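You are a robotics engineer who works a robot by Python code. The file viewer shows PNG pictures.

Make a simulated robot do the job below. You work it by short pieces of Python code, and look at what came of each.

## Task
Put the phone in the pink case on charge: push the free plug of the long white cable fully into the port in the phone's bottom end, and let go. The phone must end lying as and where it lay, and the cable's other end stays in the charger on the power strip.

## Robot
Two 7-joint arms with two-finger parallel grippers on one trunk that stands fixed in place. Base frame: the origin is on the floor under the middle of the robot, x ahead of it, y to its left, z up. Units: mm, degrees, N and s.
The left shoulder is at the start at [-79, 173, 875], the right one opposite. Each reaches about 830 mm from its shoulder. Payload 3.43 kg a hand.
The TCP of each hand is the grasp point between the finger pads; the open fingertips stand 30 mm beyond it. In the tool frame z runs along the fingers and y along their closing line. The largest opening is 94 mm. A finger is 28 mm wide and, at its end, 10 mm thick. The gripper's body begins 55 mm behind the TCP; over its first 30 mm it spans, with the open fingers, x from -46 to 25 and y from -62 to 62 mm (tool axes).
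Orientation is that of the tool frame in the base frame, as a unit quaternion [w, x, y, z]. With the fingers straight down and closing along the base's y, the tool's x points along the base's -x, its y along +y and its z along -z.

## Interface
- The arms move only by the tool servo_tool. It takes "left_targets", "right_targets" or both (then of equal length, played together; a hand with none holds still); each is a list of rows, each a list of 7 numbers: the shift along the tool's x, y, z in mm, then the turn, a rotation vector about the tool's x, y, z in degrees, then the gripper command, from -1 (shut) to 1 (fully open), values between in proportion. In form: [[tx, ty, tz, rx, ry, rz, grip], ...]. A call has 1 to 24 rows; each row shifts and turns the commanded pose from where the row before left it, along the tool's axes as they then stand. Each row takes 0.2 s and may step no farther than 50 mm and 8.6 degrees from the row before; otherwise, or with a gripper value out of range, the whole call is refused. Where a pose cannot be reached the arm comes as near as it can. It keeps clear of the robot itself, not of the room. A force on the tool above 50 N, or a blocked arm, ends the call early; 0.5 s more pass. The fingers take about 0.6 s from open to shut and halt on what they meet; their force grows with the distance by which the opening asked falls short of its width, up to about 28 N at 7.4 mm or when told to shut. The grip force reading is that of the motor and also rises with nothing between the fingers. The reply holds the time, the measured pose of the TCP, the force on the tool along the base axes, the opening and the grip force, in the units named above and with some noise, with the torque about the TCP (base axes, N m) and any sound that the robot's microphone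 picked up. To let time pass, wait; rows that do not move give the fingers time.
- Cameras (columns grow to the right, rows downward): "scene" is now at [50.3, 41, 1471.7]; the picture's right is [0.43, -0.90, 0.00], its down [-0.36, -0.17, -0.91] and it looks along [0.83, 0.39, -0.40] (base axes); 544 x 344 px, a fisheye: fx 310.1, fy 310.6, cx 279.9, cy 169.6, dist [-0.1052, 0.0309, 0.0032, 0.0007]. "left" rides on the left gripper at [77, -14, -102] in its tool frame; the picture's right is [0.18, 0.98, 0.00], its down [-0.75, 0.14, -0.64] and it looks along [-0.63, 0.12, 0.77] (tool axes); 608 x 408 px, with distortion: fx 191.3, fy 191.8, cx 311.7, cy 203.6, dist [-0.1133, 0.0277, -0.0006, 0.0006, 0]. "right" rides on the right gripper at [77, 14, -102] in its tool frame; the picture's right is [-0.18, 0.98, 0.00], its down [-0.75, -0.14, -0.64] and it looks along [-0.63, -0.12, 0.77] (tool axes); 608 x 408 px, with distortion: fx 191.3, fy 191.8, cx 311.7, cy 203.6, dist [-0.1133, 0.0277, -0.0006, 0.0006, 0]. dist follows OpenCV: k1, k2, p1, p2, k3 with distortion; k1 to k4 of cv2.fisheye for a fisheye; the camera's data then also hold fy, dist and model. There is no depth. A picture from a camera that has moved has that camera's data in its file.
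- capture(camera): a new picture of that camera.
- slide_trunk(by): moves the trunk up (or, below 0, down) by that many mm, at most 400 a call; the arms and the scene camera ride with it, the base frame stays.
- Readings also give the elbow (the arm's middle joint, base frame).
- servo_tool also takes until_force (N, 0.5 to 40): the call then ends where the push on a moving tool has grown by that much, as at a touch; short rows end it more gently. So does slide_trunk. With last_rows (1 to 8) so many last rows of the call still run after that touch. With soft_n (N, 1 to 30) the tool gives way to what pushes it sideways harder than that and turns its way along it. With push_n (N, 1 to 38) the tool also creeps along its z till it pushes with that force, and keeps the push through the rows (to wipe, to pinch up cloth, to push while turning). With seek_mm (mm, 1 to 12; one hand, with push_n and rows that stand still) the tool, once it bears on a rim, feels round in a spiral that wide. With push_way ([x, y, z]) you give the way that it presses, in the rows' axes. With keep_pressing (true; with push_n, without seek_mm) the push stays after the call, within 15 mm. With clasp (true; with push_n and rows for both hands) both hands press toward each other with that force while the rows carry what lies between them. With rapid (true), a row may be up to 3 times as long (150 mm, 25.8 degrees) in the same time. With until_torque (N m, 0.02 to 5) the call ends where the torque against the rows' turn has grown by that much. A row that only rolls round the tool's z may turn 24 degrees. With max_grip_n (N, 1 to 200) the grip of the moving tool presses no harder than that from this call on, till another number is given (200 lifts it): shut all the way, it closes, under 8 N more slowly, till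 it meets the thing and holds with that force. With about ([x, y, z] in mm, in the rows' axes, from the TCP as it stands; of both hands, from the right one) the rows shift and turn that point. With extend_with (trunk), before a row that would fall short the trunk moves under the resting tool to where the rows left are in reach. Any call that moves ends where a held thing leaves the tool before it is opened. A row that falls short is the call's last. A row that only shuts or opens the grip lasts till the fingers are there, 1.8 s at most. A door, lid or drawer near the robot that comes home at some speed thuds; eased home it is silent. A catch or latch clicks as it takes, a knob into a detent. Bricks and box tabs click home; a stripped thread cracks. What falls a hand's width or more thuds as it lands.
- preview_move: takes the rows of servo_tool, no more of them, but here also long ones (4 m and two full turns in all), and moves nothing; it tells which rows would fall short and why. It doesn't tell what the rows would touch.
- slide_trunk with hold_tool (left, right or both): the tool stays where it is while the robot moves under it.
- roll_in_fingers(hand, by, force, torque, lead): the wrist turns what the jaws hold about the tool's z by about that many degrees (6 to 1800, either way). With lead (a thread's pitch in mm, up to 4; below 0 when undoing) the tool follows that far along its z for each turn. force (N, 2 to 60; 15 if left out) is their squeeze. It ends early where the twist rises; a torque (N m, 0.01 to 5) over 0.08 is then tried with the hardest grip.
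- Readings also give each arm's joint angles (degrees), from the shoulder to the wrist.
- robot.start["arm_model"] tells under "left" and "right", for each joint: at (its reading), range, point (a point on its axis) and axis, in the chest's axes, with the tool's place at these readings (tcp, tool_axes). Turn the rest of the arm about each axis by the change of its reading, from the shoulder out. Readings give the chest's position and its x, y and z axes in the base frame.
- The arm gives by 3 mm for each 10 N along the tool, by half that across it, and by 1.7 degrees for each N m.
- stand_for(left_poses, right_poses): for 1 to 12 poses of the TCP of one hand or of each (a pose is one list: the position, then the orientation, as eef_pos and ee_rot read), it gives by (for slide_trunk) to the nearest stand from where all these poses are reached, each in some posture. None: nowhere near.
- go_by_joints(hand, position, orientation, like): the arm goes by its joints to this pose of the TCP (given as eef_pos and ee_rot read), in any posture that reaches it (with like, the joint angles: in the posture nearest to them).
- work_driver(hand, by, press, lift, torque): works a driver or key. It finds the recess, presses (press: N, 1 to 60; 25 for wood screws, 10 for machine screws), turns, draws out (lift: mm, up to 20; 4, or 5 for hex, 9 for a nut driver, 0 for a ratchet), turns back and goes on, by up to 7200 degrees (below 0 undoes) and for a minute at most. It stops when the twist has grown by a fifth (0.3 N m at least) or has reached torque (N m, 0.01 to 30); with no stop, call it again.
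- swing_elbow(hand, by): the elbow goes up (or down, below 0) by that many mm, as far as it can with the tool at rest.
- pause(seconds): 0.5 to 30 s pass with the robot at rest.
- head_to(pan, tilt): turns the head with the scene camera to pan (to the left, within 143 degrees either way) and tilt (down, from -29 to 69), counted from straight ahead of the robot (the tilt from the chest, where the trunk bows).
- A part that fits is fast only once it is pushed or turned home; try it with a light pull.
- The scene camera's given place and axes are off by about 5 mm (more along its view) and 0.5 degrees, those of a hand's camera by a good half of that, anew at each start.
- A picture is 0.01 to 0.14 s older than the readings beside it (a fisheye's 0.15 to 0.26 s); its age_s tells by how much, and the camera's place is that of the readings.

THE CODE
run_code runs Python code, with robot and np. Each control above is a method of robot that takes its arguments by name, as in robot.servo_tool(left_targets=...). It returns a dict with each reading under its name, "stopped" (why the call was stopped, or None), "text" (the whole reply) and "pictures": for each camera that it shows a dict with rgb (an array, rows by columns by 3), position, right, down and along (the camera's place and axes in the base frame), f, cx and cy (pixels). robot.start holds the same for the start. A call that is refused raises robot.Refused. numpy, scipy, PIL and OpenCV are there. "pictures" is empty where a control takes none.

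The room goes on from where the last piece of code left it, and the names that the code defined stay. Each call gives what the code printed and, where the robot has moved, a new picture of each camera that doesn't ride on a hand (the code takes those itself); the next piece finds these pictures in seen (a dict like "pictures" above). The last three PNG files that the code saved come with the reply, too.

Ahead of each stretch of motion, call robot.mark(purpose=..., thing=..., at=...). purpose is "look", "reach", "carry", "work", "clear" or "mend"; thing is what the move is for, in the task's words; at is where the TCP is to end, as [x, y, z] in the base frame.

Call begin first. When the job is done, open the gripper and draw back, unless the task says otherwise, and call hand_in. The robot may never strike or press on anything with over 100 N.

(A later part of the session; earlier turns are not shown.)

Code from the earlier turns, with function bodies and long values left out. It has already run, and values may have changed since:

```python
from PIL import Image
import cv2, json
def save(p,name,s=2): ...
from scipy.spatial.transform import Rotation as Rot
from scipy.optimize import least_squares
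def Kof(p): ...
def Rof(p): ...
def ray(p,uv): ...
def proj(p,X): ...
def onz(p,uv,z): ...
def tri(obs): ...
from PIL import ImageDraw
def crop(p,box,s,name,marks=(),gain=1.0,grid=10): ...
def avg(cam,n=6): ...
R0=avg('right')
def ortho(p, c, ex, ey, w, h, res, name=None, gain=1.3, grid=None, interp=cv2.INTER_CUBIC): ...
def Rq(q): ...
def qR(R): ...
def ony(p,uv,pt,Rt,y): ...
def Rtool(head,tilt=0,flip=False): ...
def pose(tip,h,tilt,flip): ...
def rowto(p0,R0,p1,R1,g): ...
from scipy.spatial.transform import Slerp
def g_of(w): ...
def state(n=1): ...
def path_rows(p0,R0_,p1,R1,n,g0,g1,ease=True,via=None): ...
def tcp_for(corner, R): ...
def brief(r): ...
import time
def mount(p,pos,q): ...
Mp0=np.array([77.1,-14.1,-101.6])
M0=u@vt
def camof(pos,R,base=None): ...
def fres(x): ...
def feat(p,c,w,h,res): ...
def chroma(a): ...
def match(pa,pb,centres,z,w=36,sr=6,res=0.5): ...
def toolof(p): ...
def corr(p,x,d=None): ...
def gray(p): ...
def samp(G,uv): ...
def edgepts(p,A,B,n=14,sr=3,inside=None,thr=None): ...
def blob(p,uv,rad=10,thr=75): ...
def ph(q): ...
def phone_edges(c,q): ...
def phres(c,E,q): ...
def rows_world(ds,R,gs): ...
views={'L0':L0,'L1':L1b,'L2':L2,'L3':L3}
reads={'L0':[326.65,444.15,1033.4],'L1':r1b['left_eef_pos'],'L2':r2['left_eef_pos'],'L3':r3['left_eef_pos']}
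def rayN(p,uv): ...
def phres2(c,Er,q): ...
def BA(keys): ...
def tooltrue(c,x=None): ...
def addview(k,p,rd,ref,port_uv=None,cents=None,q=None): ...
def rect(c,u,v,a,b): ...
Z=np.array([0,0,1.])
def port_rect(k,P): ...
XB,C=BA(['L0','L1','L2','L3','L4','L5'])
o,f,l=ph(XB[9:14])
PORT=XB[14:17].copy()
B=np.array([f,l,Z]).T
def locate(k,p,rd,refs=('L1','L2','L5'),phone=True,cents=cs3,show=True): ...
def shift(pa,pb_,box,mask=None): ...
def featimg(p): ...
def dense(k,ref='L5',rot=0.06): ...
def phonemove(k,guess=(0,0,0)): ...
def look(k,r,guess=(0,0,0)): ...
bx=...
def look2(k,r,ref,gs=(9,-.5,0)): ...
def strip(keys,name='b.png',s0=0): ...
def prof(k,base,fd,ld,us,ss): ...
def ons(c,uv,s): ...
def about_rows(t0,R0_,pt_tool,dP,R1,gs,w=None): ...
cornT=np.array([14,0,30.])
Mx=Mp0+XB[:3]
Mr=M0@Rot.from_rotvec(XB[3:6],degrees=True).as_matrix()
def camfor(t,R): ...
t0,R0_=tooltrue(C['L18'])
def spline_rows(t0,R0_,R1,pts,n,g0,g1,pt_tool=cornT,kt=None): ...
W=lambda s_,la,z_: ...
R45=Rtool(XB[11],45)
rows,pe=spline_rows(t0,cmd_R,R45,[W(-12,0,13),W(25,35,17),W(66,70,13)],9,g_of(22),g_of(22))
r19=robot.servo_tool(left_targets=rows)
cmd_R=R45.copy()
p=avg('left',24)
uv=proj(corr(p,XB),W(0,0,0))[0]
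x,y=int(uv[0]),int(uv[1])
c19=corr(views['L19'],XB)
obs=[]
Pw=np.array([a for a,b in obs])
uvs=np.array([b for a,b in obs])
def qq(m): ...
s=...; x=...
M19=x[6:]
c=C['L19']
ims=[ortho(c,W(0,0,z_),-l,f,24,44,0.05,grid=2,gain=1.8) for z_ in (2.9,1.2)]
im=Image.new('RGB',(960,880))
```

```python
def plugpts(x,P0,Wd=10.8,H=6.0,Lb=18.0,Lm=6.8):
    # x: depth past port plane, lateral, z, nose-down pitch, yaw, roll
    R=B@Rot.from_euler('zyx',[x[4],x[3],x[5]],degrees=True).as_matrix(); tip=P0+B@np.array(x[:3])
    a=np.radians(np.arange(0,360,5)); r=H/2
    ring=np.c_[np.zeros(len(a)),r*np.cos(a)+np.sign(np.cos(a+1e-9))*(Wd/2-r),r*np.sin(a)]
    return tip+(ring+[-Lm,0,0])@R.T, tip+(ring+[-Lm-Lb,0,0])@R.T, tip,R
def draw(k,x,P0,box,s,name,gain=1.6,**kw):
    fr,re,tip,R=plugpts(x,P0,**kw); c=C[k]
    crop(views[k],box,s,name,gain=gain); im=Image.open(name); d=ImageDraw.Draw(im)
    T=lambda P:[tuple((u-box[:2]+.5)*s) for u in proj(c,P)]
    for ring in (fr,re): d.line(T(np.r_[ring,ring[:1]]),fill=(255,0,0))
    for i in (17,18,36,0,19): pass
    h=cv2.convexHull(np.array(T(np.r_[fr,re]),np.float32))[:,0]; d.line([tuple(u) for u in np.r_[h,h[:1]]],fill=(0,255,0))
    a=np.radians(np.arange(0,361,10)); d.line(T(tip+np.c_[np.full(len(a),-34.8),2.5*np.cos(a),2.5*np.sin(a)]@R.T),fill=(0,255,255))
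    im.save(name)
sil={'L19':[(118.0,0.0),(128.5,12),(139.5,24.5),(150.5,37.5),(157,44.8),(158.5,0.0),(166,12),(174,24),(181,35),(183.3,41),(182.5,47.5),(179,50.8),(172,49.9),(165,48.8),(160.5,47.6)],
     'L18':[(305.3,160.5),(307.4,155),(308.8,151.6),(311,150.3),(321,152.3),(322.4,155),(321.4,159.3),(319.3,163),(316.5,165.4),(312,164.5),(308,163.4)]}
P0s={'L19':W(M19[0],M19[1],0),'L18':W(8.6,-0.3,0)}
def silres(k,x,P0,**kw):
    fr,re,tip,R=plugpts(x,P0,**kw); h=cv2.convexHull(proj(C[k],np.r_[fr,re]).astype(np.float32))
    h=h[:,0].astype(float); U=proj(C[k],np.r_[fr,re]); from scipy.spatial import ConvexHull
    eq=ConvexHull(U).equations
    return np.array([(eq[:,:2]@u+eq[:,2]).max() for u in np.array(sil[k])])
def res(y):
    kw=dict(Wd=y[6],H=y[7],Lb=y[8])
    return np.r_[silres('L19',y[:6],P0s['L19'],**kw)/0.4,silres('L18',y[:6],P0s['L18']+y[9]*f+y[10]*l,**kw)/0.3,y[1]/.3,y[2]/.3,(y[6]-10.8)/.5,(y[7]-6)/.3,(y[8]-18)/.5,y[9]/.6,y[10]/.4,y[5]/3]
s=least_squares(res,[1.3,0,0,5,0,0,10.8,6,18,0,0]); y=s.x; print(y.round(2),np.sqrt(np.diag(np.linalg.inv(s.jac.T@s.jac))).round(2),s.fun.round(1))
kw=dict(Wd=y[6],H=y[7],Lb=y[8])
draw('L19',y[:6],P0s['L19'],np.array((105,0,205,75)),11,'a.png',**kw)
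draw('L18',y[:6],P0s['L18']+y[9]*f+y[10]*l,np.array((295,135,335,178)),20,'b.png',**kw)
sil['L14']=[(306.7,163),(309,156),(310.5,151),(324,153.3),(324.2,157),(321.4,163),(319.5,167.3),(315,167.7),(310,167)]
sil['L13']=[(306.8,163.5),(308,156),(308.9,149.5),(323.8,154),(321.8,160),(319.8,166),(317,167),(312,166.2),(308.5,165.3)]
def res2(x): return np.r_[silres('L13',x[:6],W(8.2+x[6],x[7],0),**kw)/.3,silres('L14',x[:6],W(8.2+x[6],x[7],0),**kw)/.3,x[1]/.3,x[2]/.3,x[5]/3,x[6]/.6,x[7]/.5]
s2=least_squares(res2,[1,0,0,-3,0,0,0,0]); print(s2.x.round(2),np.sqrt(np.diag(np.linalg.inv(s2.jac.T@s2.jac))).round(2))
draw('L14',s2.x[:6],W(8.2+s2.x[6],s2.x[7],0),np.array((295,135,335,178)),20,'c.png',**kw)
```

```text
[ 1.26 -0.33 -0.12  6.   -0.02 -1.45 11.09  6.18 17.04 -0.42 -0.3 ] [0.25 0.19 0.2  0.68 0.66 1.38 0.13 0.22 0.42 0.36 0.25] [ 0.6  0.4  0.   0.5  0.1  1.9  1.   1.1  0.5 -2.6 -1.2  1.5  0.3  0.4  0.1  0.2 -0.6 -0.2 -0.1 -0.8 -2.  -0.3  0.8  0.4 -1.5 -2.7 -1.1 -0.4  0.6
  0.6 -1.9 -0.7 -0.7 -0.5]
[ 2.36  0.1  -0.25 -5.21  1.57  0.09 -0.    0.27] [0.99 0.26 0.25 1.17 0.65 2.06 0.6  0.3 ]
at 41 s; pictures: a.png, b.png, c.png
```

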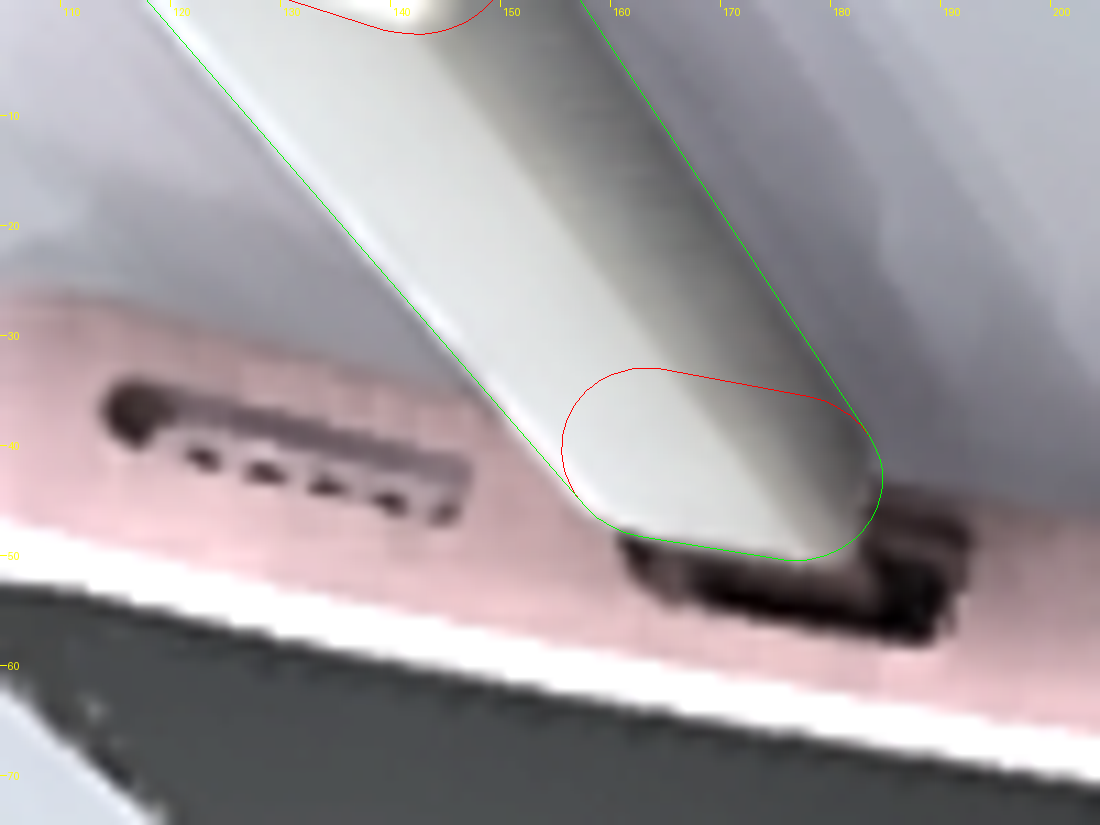

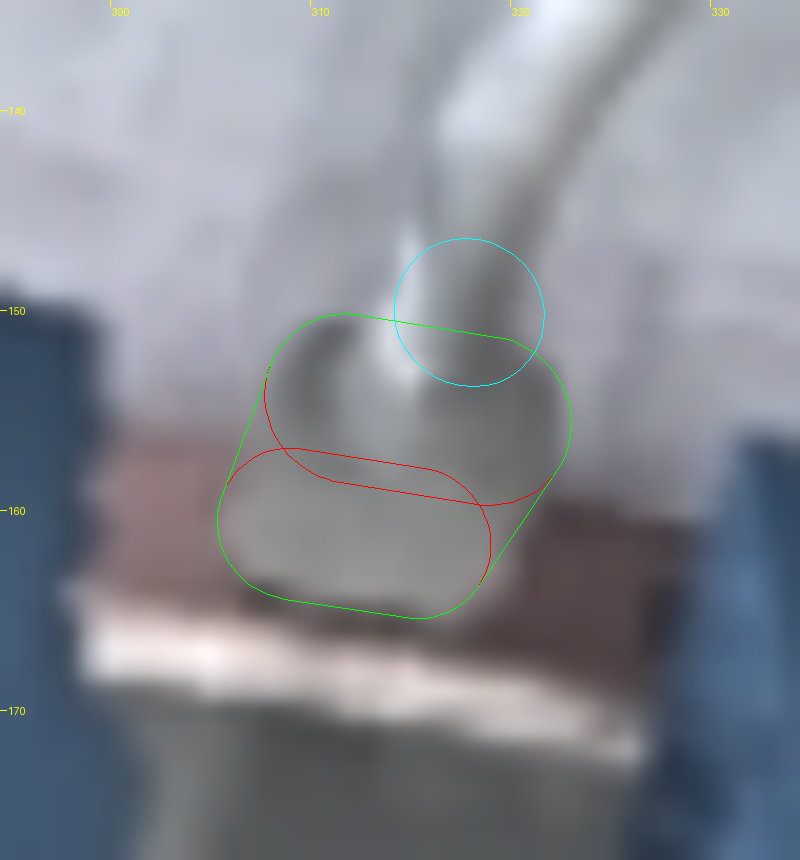

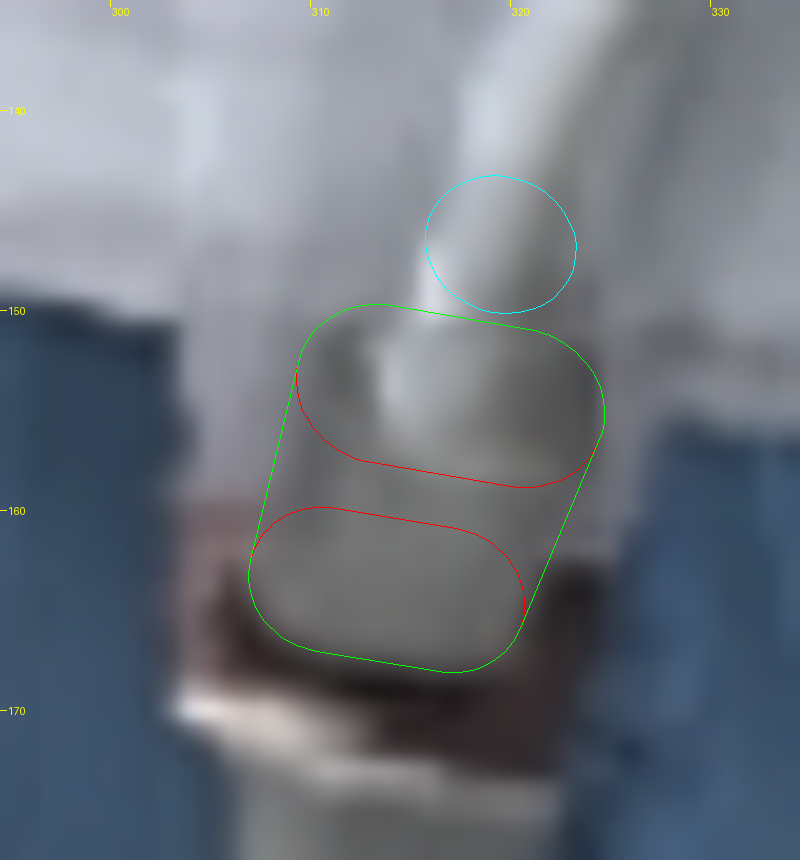

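```python
t0,R0_=tooltrue(C['L19']); print((t0+R0_@cornT-PORT)@B)
R415=Rtool(XB[11],41.5)
rows,pe=spline_rows(t0,cmd_R,R415,[W(22,32,18),W(-18,1,15),W(-22.6,-0.9,7),W(-22.6,-0.9,-0.6)],12,g_of(22),g_of(17))
print(robot.preview_move(left_targets=rows)['text'])
robot.mark(purpose='mend',thing='grip the plug behind its shoulder',at=[float(v) for v in pe])
r20=robot.servo_tool(left_targets=rows); brief(r20); cmd_R=R415.copy()
time.sleep(0.5)
look2('L20',r20,'L18')
draw('L20',y[:6],P0s['L18']+y[9]*f+y[10]*l,np.array((290,135,340,185)),20,'b.png',**kw)
save(views['L20'],'c.png')
```

```text
[65.829  71.257  12.3332]
[59.1 64.8 13.9] [50.6 57.  15.5] [40.8 48.2 16.9] [30.1 38.8 17.8] [18.6 29.2 18. ] [ 5.1 18.2 17.6] [-7.9  7.9 16.7] [-16.8   1.6  15.3] [-21.   -0.3  12. ] [-22.6  -0.9   6.8] [-22.6  -0.9   2.7] [-22.6  -0.9  -0.6] 
every row is in reach
stopped None
time_s 44.0
left_eef_pos [502.8, 501.0, 787.7]
left_ee_rot [0.327, -0.357, 0.864, 0.136]
left_contact_force [0.0, -0.3, 0.1]
left_moment [0.02, 0.04, 0.02]
left_width 17.9
left_grip_force 0.1
left_joint angles [8.0, 30.9, -17.9, 72.5, -42.9, 25.1, 52.2]
left_elbow [150.1, 299.6, 1060.4]
chest position [-108.3, 0.0, 880.6]
>> left joints allow a turn about the tool's z of: [240.0, -190.0]
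L20 n 16273 d [-1.09  0.54  1.15  0.02 -0.04 -0.01] sd [0.04 0.05 0.03] tip rel first port [-2.79 -2.25  3.82]
corner [-23.39  -2.14   0.47] rot [ 0.08 -4.47 -0.19] phone [ 8.05  1.49 -3.44]
at 44 s; pictures: scene, a.png, b.png, c.png
```

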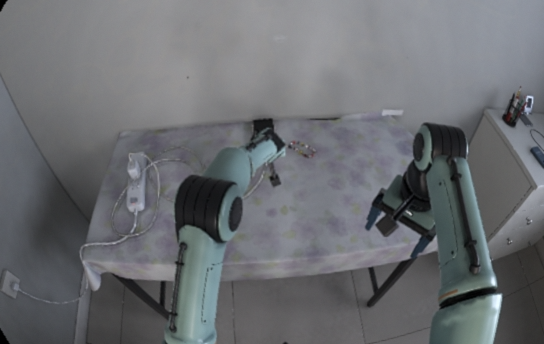

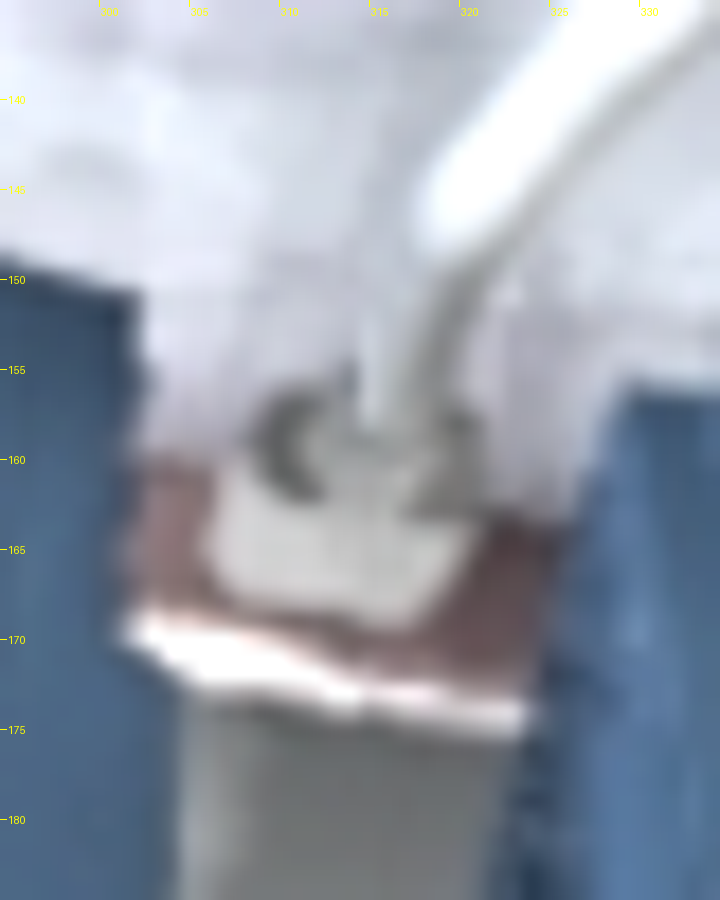

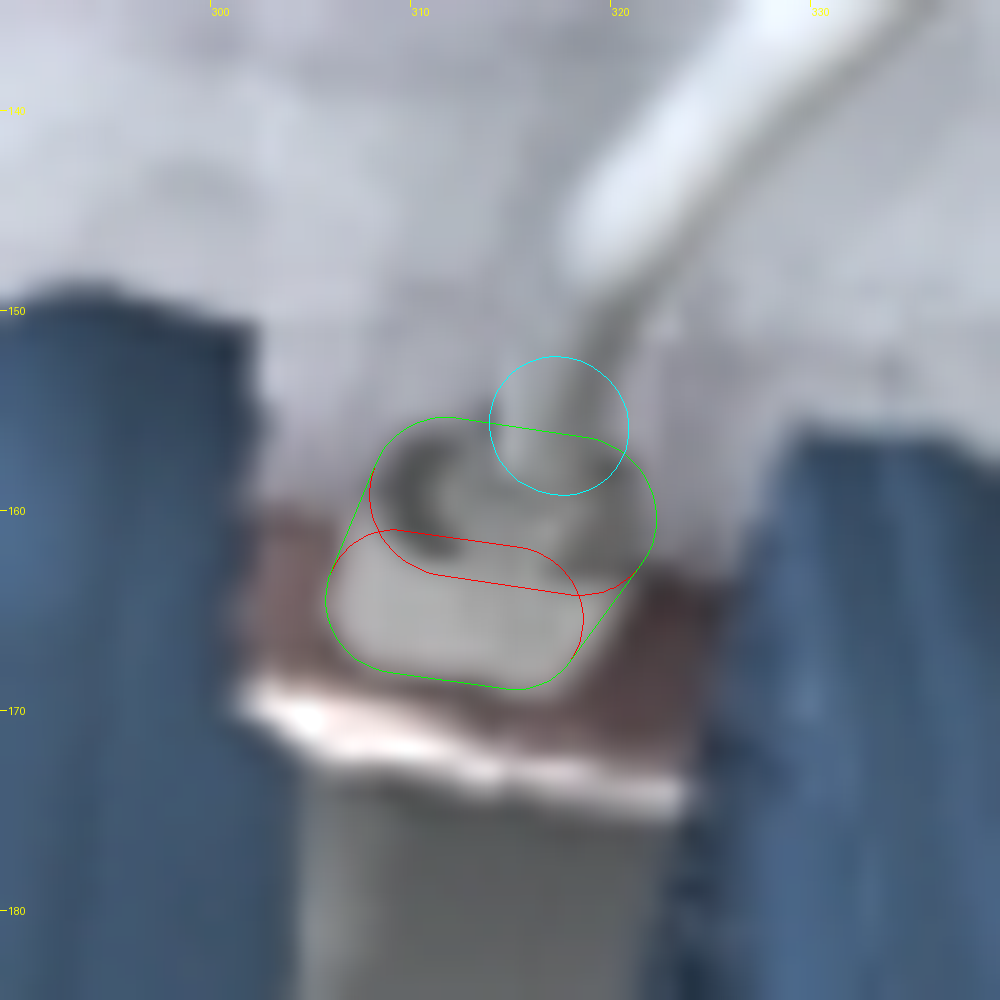

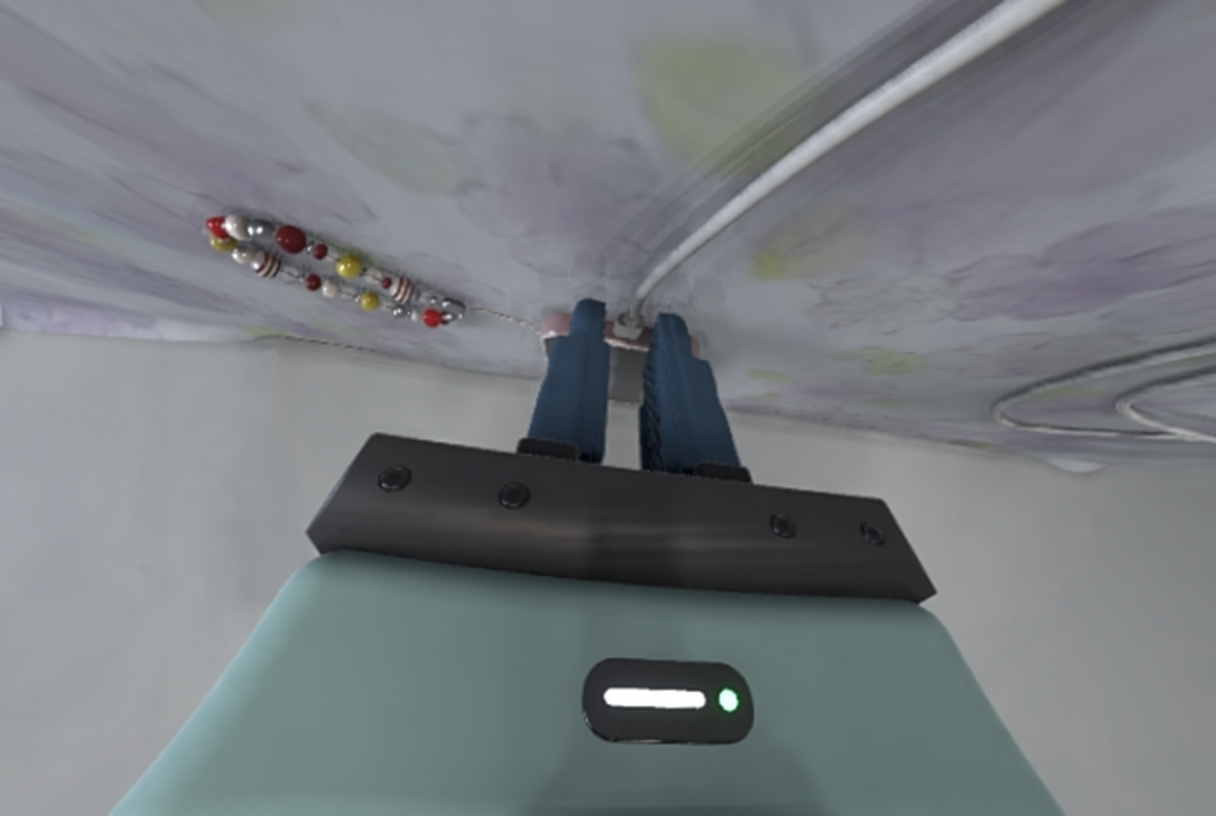

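```python
d=0.7*f+0.9*l-1.2*Z
ds=[0.6*d,0.4*d,[0,0,0],[0,0,0],[0,0,0],[0,0,0]]
gs=[g_of(14),g_of(10),g_of(7),g_of(4),-1,-1]
r21=robot.servo_tool(left_targets=rows_world(ds,cmd_R,gs)); brief(r21)
print('force in phone axes',np.array(r21['left_contact_force'])@B,np.array(r21['left_moment'])@B)
time.sleep(0.4)
look2('L21',r21,'L20')
draw('L21',y[:6],P0s['L18']+y[9]*f+y[10]*l,np.array((290,135,340,185)),20,'b.png',**kw)
crop(views['L21'],(250,120,380,220),8,'c.png',gain=1.5)
```

```text
stopped None
time_s 46.5
left_eef_pos [500.7, 502.5, 787.4]
left_ee_rot [0.325, -0.36, 0.864, 0.137]
left_contact_force [0.6, -0.1, -0.5]
left_moment [0.01, -0.02, 0.02]
left_width 3.7
left_grip_force 27.8
left_joint angles [8.3, 31.0, -17.9, 72.4, -42.6, 25.0, 52.1]
left_elbow [153.9, 299.0, 1060.5]
chest position [-108.4, 0.0, 880.6]
>> left joints allow a turn about the tool's z of: [240.0, -190.0]
force in phone axes [ 0.3518 -0.4962 -0.5   ] [-0.0071 -0.0212  0.02  ]
L21 n 16899 d [-0.85  1.1  -0.08 -0.01  0.06  0.1 ] sd [0.03 0.03 0.03] tip rel first port [-1.52 -0.1   2.47]
corner [-22.12  -0.06  -0.86] rot [ 0.07 -4.44  0.01] phone [ 9.39 -0.15 -0.03]
at 47 s; pictures: scene, a.png, b.png, c.png
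```

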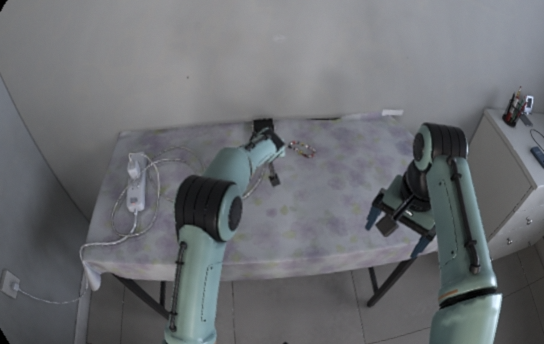

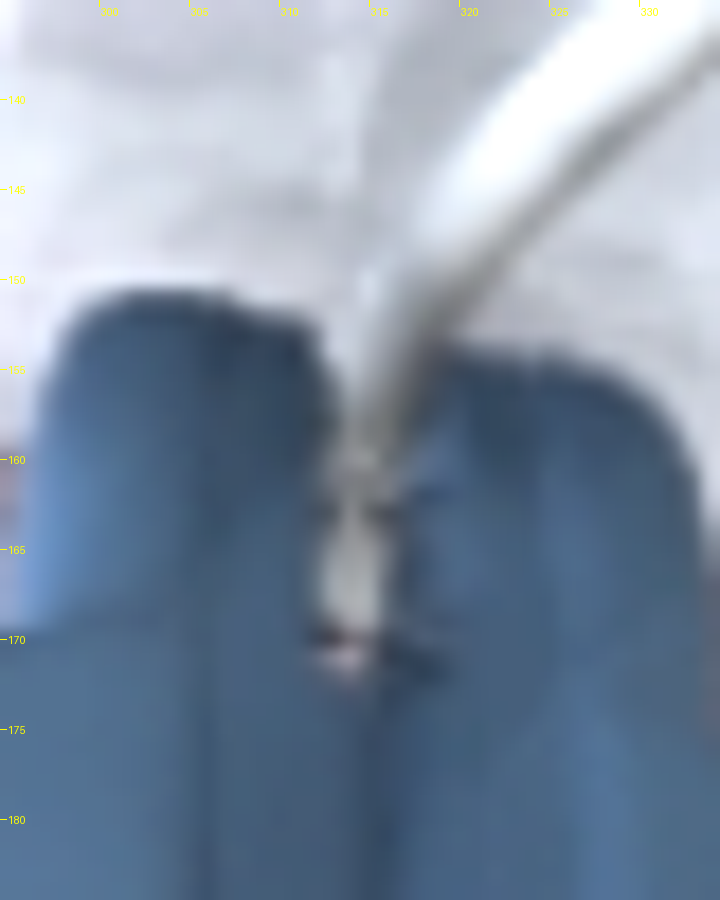

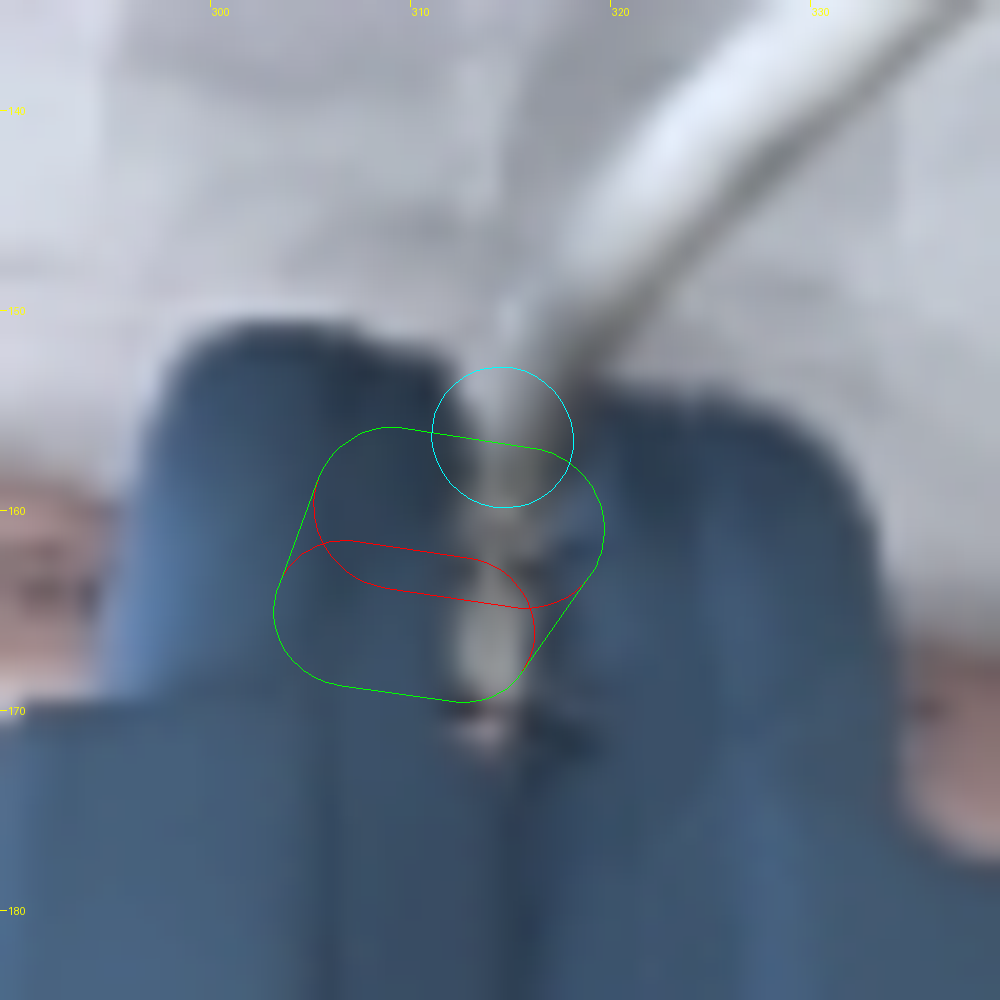

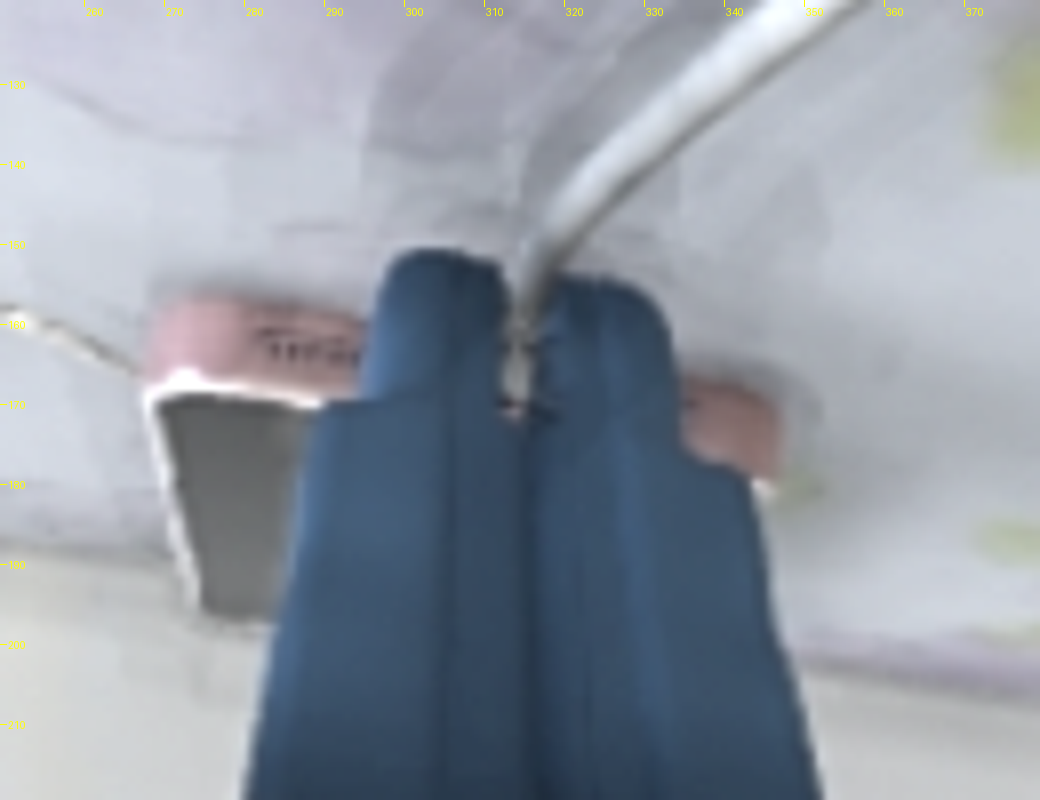

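```python
t,R=tooltrue(C['L21'])
tip_now=W(9.5,-0.3,-0.1); tipT3=R.T@(tip_now-t)
Ra=Rtool(XB[11],47.3)
rows=about_rows(t,cmd_R,tipT3,0.6*f-0.3*l,Ra,[-1]*4,w=[1,1.4,1.4,1])
t1=t+cmd_R@tipT3+0.6*f-0.3*l-Ra@tipT3
L=12
Rb=Rtool(XB[11],47.3+0.1*L)
rows+=about_rows(t1,Ra,cornT,L*f+0.02*L*Z,Rb,[-1]*8)
print(robot.preview_move(left_targets=rows)['text'])
robot.mark(purpose='work',thing='push the plug fully into the port of the phone',at=[float(v) for v in t1+6*f])
r22=robot.servo_tool(left_targets=rows,until_force=24); brief(r22); cmd_R=Rb.copy()
print('force in phone axes',np.array(r22['left_contact_force'])@B,np.array(r22['left_moment'])@B)
time.sleep(0.2)
look2('L22',r22,'L14')
crop(views['L22'],(250,120,380,220),8,'c.png',gain=1.5)
save(views['L22'],'b.png')
```

```text
every row is in reach
stopped None
time_s 49.3
left_eef_pos [502.6, 499.6, 782.0]
left_ee_rot [0.368, -0.353, 0.846, 0.155]
left_contact_force [-15.8, -14.3, 0.8]
left_moment [-0.41, 0.44, 0.02]
left_width 3.9
left_grip_force 27.7
left_joint angles [0.7, 32.1, -28.6, 77.6, -55.7, 17.0, 69.7]
left_elbow [160.8, 277.7, 1063.7]
chest position [-108.6, -0.9, 879.6]
>> left joints allow a turn about the tool's z of: [250.0, -200.0]
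force in phone axes [-21.2801   1.1345   0.8   ] [0.0233 0.601  0.02  ]
L22 n 15813 d [-1.66  0.09  0.48  0.04 -0.04  0.04] sd [0.05 0.05 0.03] tip rel first port [-0.94 -2.51  0.35]
corner [-21.11  -2.56  -5.  ] rot [  0.15 -10.13   0.28] phone [ 9.38 -0.19  0.09]
at 49 s; pictures: scene, a.png, c.png, b.png
```

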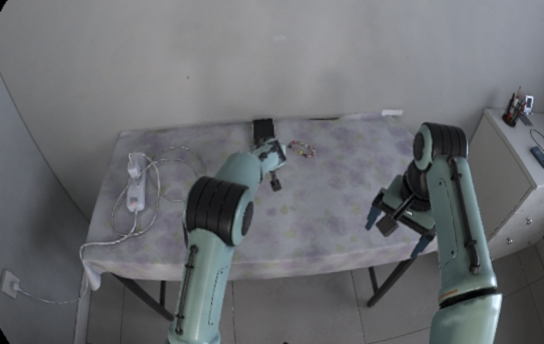

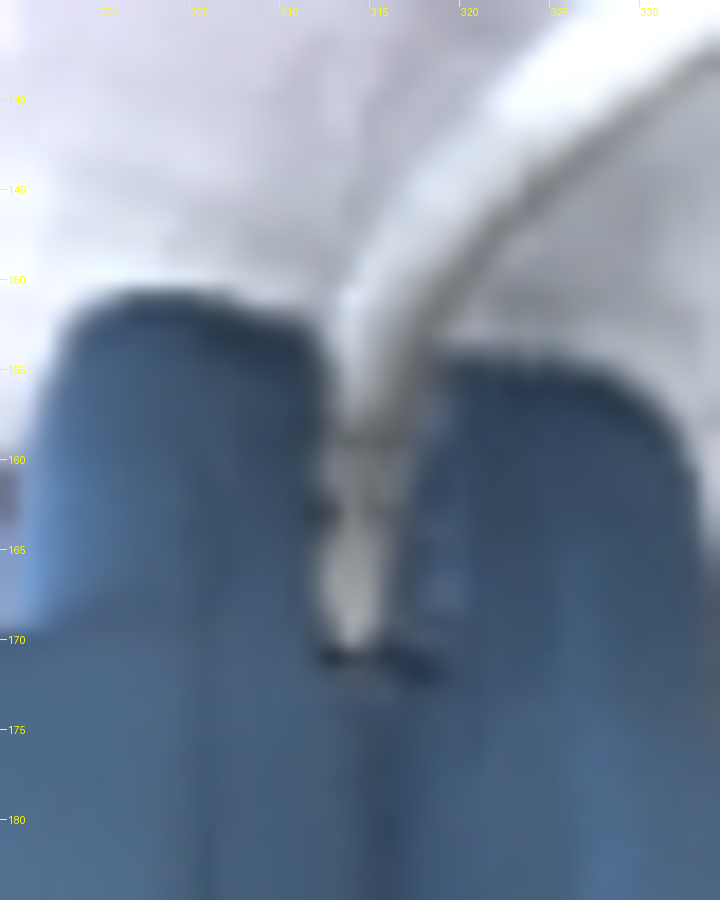

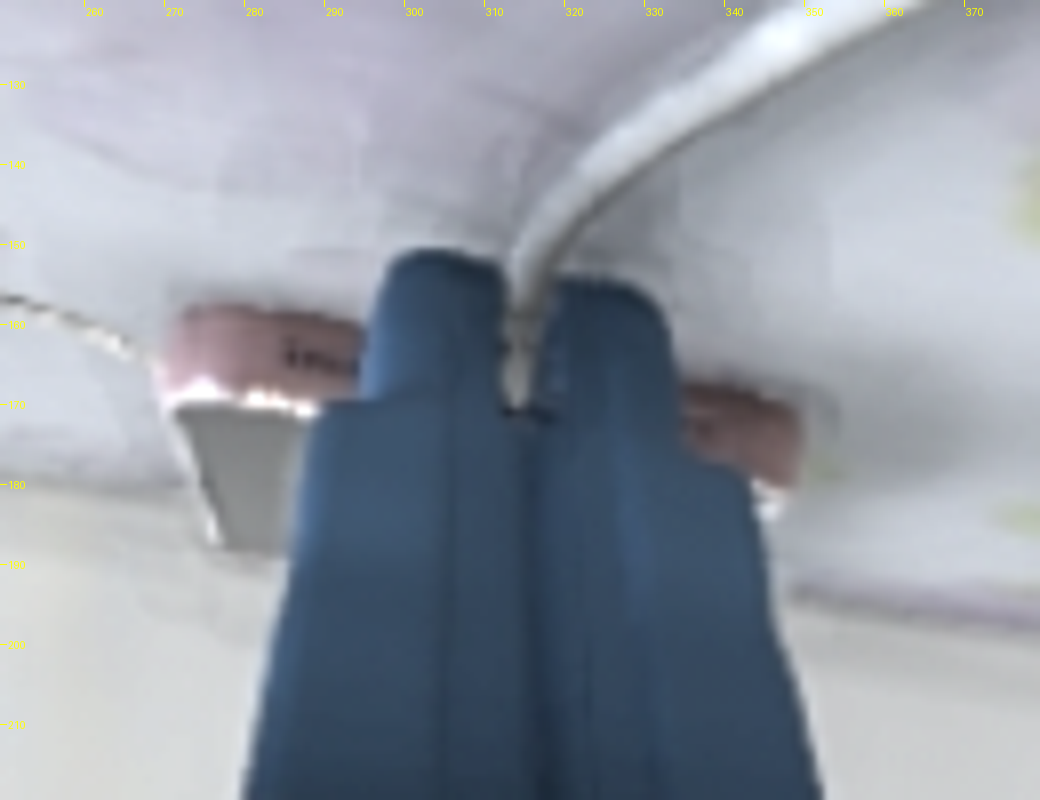

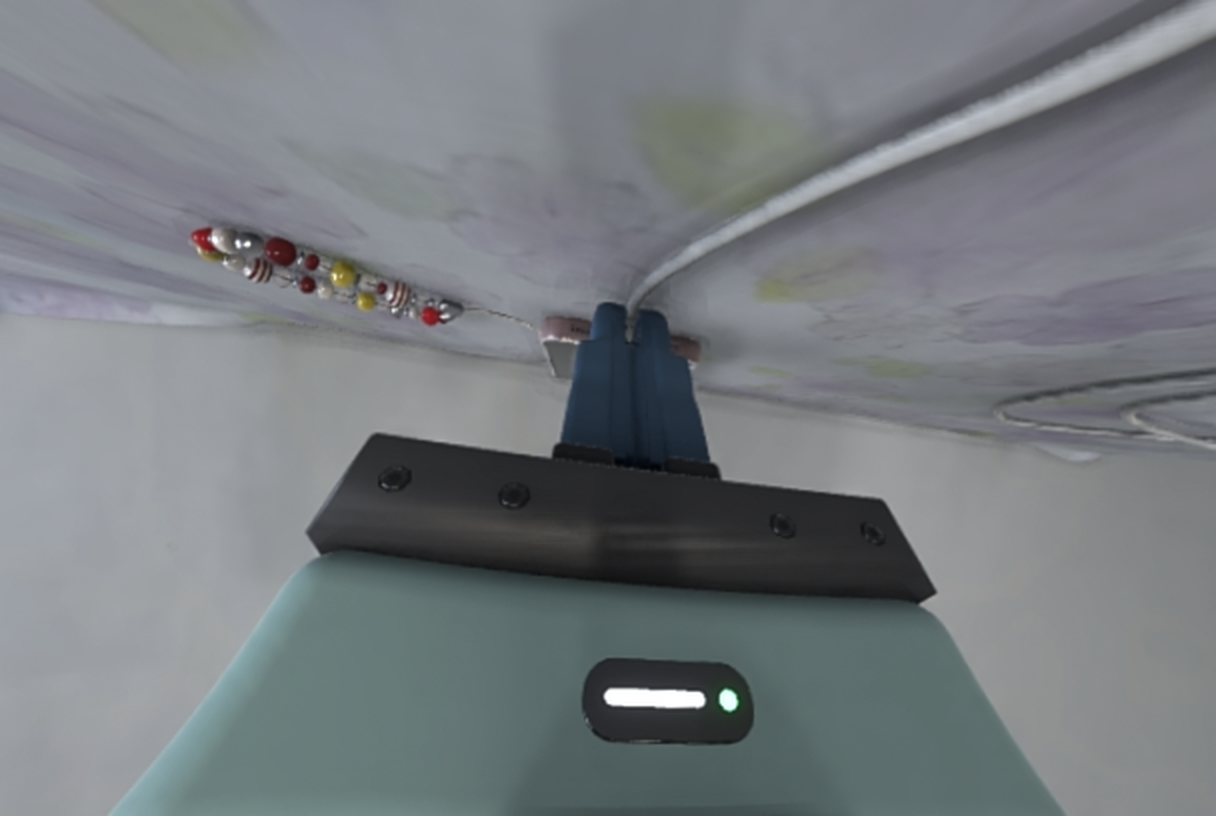

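```python
ds=[0.6*l+0.22*Z]*4+[[0,0,0]]*3
r23=robot.servo_tool(left_targets=rows_world(ds,cmd_R,-1)); brief(r23)
print('force in phone axes',np.array(r23['left_contact_force'])@B,np.array(r23['left_moment'])@B)
time.sleep(0.2)
look2('L23',r23,'L22')
crop(views['L23'],(250,120,380,220),8,'c.png',gain=1.5)
```

```text
stopped None
time_s 50.8
left_eef_pos [503.3, 502.2, 783.0]
left_ee_rot [0.37, -0.351, 0.846, 0.154]
left_contact_force [-10.1, -10.6, -0.1]
left_moment [-0.3, 0.32, -0.05]
left_width 3.4
left_grip_force 28.6
left_joint angles [1.2, 32.1, -28.5, 77.4, -55.6, 16.5, 69.4]
left_elbow [163.0, 281.7, 1064.1]
chest position [-108.2, -0.6, 879.7]
>> left joints allow a turn about the tool's z of: [250.0, -200.0]
>> heard: snap
force in phone axes [-14.6382  -0.3028  -0.1   ] [ 0.0157  0.4384 -0.05  ]
L23 n 14160 d [ 0.11 -0.07  0.06  0.11  0.1   0.15] sd [0.03 0.04 0.03] tip rel first port [ 2.34 -1.02  0.94]
corner [-17.8   -1.04  -4.53] rot [  0.05 -10.47   0.17] phone [ 9.94 -0.58  0.64]
at 51 s; pictures: scene, a.png, c.png
```

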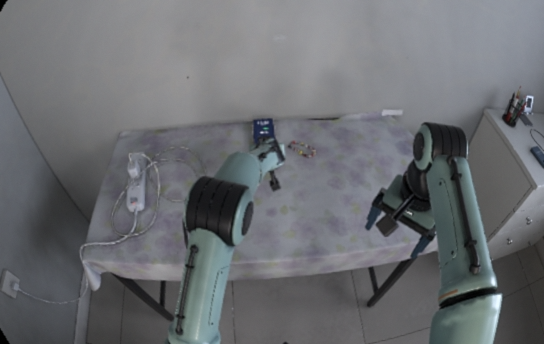

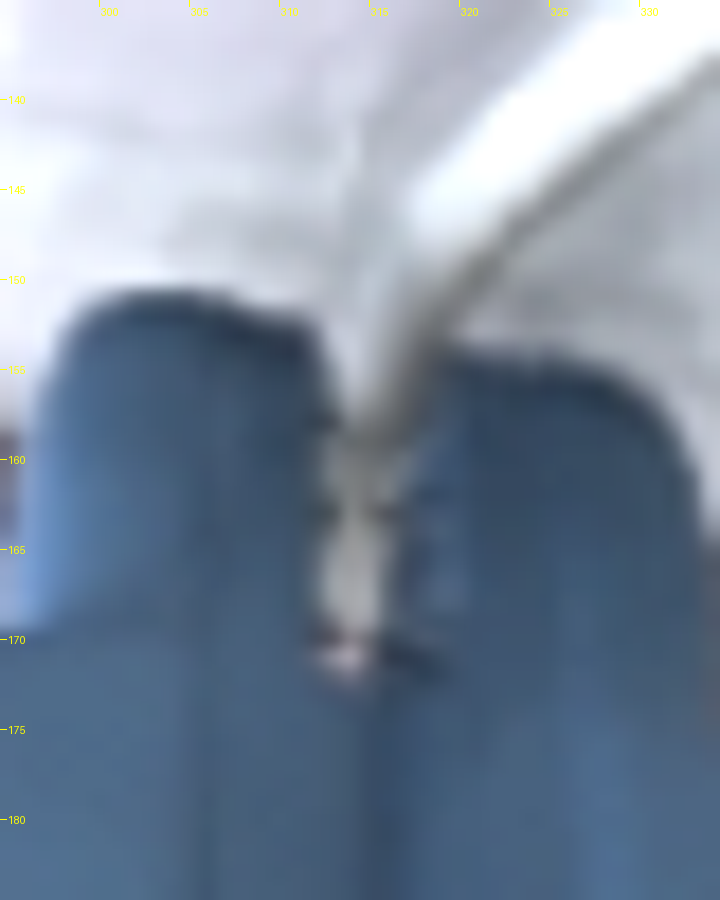

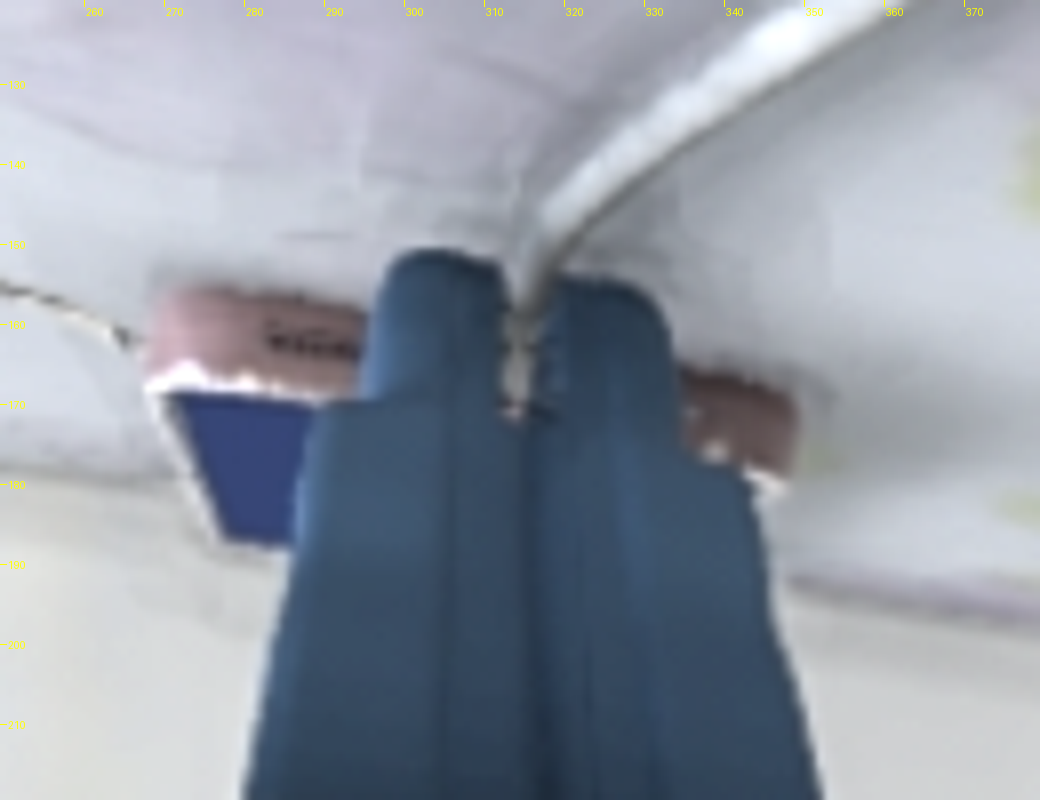

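```python
ds=[1.0*f+0.15*l+0.05*Z]*3+[[0,0,0]]*3
r24=robot.servo_tool(left_targets=rows_world(ds,cmd_R,-1)); brief(r24)
print('force in phone axes',np.array(r24['left_contact_force'])@B,np.array(r24['left_moment'])@B)
time.sleep(0.2)
look2('L24',r24,'L23')
print({k:shift(views['L23'],views['L24'],b) for k,b in {'phoneR':(264,154,290,175),'phoneL':(338,165,352,180)}.items()})
S24=avg('scene',10); crop(S24,(235,105,320,175),12,'c.png',gain=1.4)
```

```text
stopped None
time_s 52.1
left_eef_pos [503.7, 502.4, 783.2]
left_ee_rot [0.367, -0.352, 0.847, 0.153]
left_contact_force [-15.7, -15.3, 0.5]
left_moment [-0.39, 0.42, 0.0]
left_width 3.4
left_grip_force 27.9
left_joint angles [2.2, 32.1, -27.0, 76.7, -54.6, 17.3, 67.9]
left_elbow [160.8, 284.5, 1061.4]
chest position [-108.5, -0.9, 879.6]
>> left joints allow a turn about the tool's z of: [250.0, -200.0]
force in phone axes [-21.9192   0.3589   0.5   ] [0.0232 0.5727 0.    ]
L24 n 16309 d [-0.49 -0.8   0.5   0.17 -0.03  0.19] sd [0.03 0.03 0.02] tip rel first port [ 2.6  -1.09  0.88]
corner [-17.58  -1.13  -4.47] rot [  0.11 -10.1    0.27] phone [ 9.94 -0.5   0.4 ]
{'phoneR': array([-0.2 ,  0.12]), 'phoneL': array([-0.04,  0.01])}
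at 52 s; pictures: scene, a.png, c.png
```

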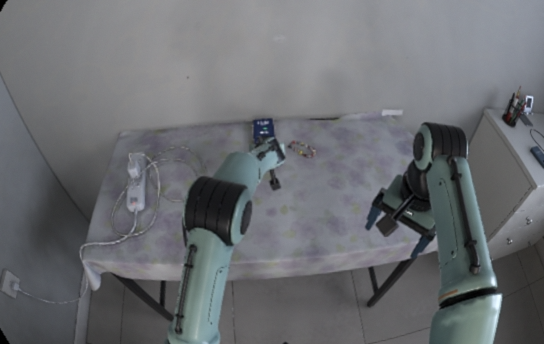

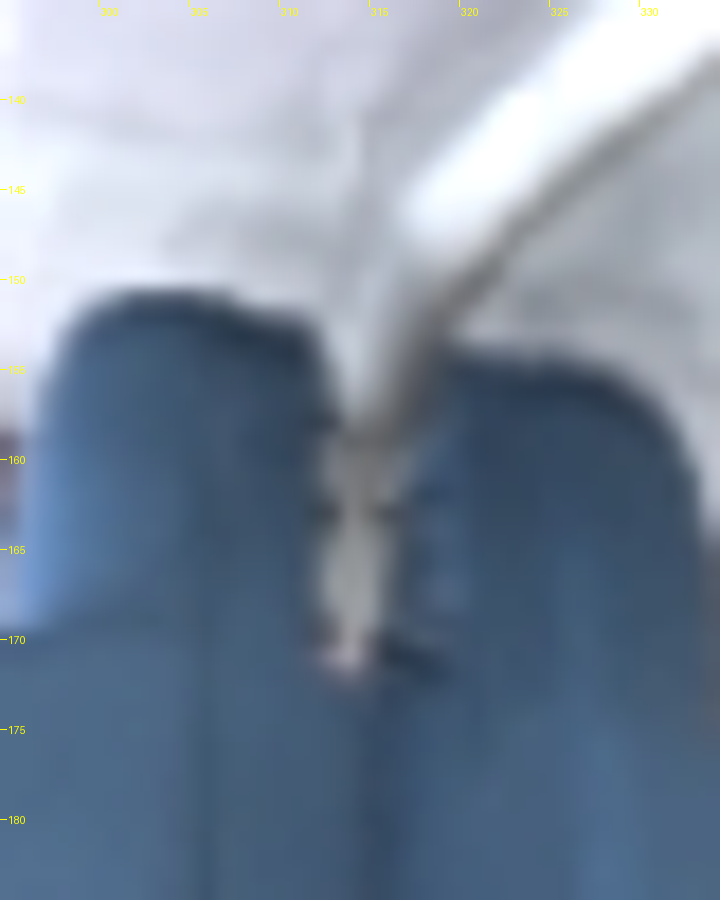

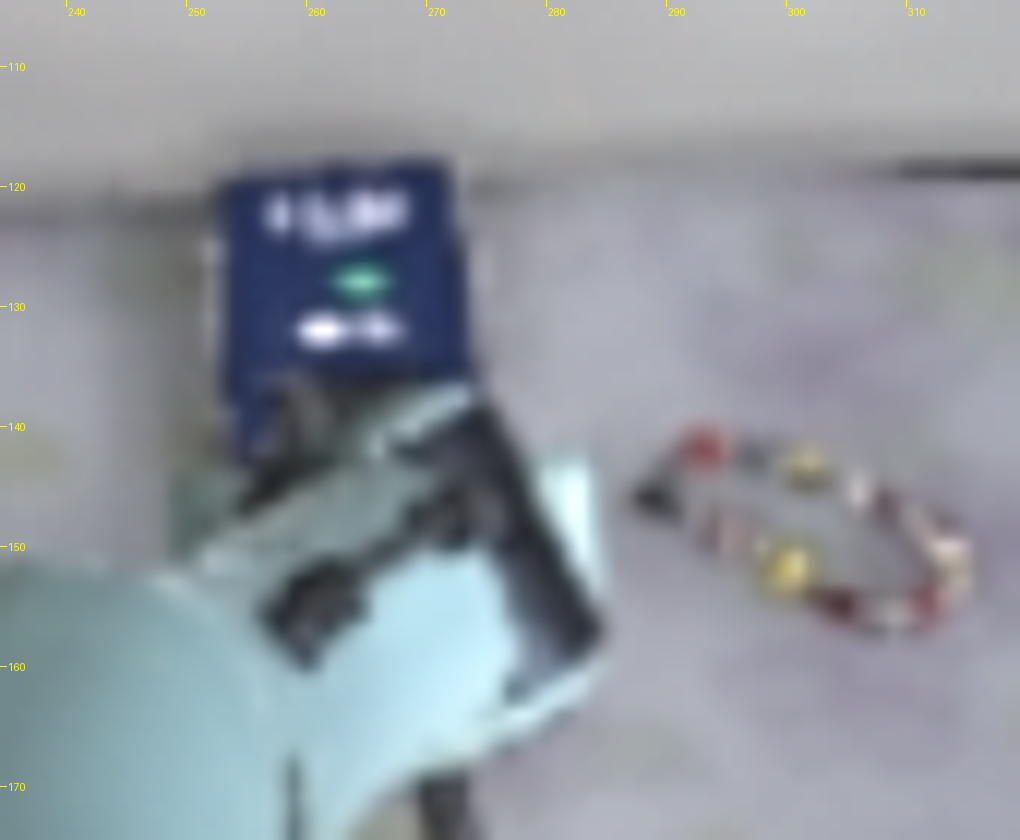

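```python
t,R=tooltrue(C['L24'])
Ra=Rtool(XB[11],47.2)
rows=about_rows(t,cmd_R,cornT,-11.3*f-2.2*l-0.4*Z,Ra,[-1]*5)
t1=t+cmd_R@cornT-11.3*f-2.2*l-0.4*Z-Ra@cornT
rows+=rows_world([-2*f+0.1*l,-2*f+0.1*l,-2*f+0.1*l,-1.8*f,-1.0*f,[0,0,0],[0,0,0]],Ra,-1)
robot.mark(purpose='carry',thing='phone back to where it lay',at=[float(v) for v in t-9*f])
r25=robot.servo_tool(left_targets=rows); brief(r25); cmd_R=Ra.copy()
print('force in phone axes',np.array(r25['left_contact_force'])@B,np.array(r25['left_moment'])@B)
time.sleep(0.2)
look2('L25',r25,'L24',gs=(0,0,0))
print({k:shift(views['L24'],views['L25'],b) for k,b in {'phoneR':(264,154,290,175),'phoneL':(338,165,352,180)}.items()})
crop(views['L25'],(250,120,380,220),8,'c.png',gain=1.5)
R25=avg('right',12); print({k:shift(R0,R25,b) for k,b in bx.items()})
im=Image.new('RGB',(1440,900))
for i,p in enumerate([R0,R25]):
    crop(p,(520,135,580,210),12,'b.png',gain=1.6); im.paste(Image.open('b.png'),(720*i,0))
im.save('b.png')
```

```text
stopped None
time_s 54.6
left_eef_pos [495.1, 498.3, 782.4]
left_ee_rot [0.369, -0.353, 0.846, 0.154]
left_contact_force [-0.3, 0.4, -0.1]
left_moment [-0.03, 0.04, -0.02]
left_width 3.4
left_grip_force 28.0
left_joint angles [-1.3, 30.9, -31.0, 80.2, -57.1, 15.6, 71.7]
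left_elbow [156.1, 277.4, 1071.3]
chest position [-107.8, 0.9, 880.1]
>> left joints allow a turn about the tool's z of: [250.0, -200.0]
force in phone axes [ 0.0724  0.4947 -0.1   ] [ 0.0072  0.0495 -0.02  ]
L25 n 17005 d [-0.49  0.   -0.21  0.02 -0.09 -0.03] sd [0.04 0.04 0.03] tip rel first port [-6.05 -0.11  1.82]
corner [-26.22  -0.09  -3.54] rot [ -0.08 -10.14   0.05] phone [ 3.13 -0.25  0.75]
{'phoneR': array([-0.22, -0.88]), 'phoneL': array([ 0.31, -0.59])}
{'beads': array([0.43, 0.14]), 'leaf': array([0.14, 0.23]), 'leaf2': array([ 0.93, -0.34]), 'nearcorner': array([0.32, 0.28]), 'farcorner': array([0.36, 0.84]), 'button': array([0.01, 0.13])}
at 55 s; pictures: scene, a.png, c.png, b.png
```

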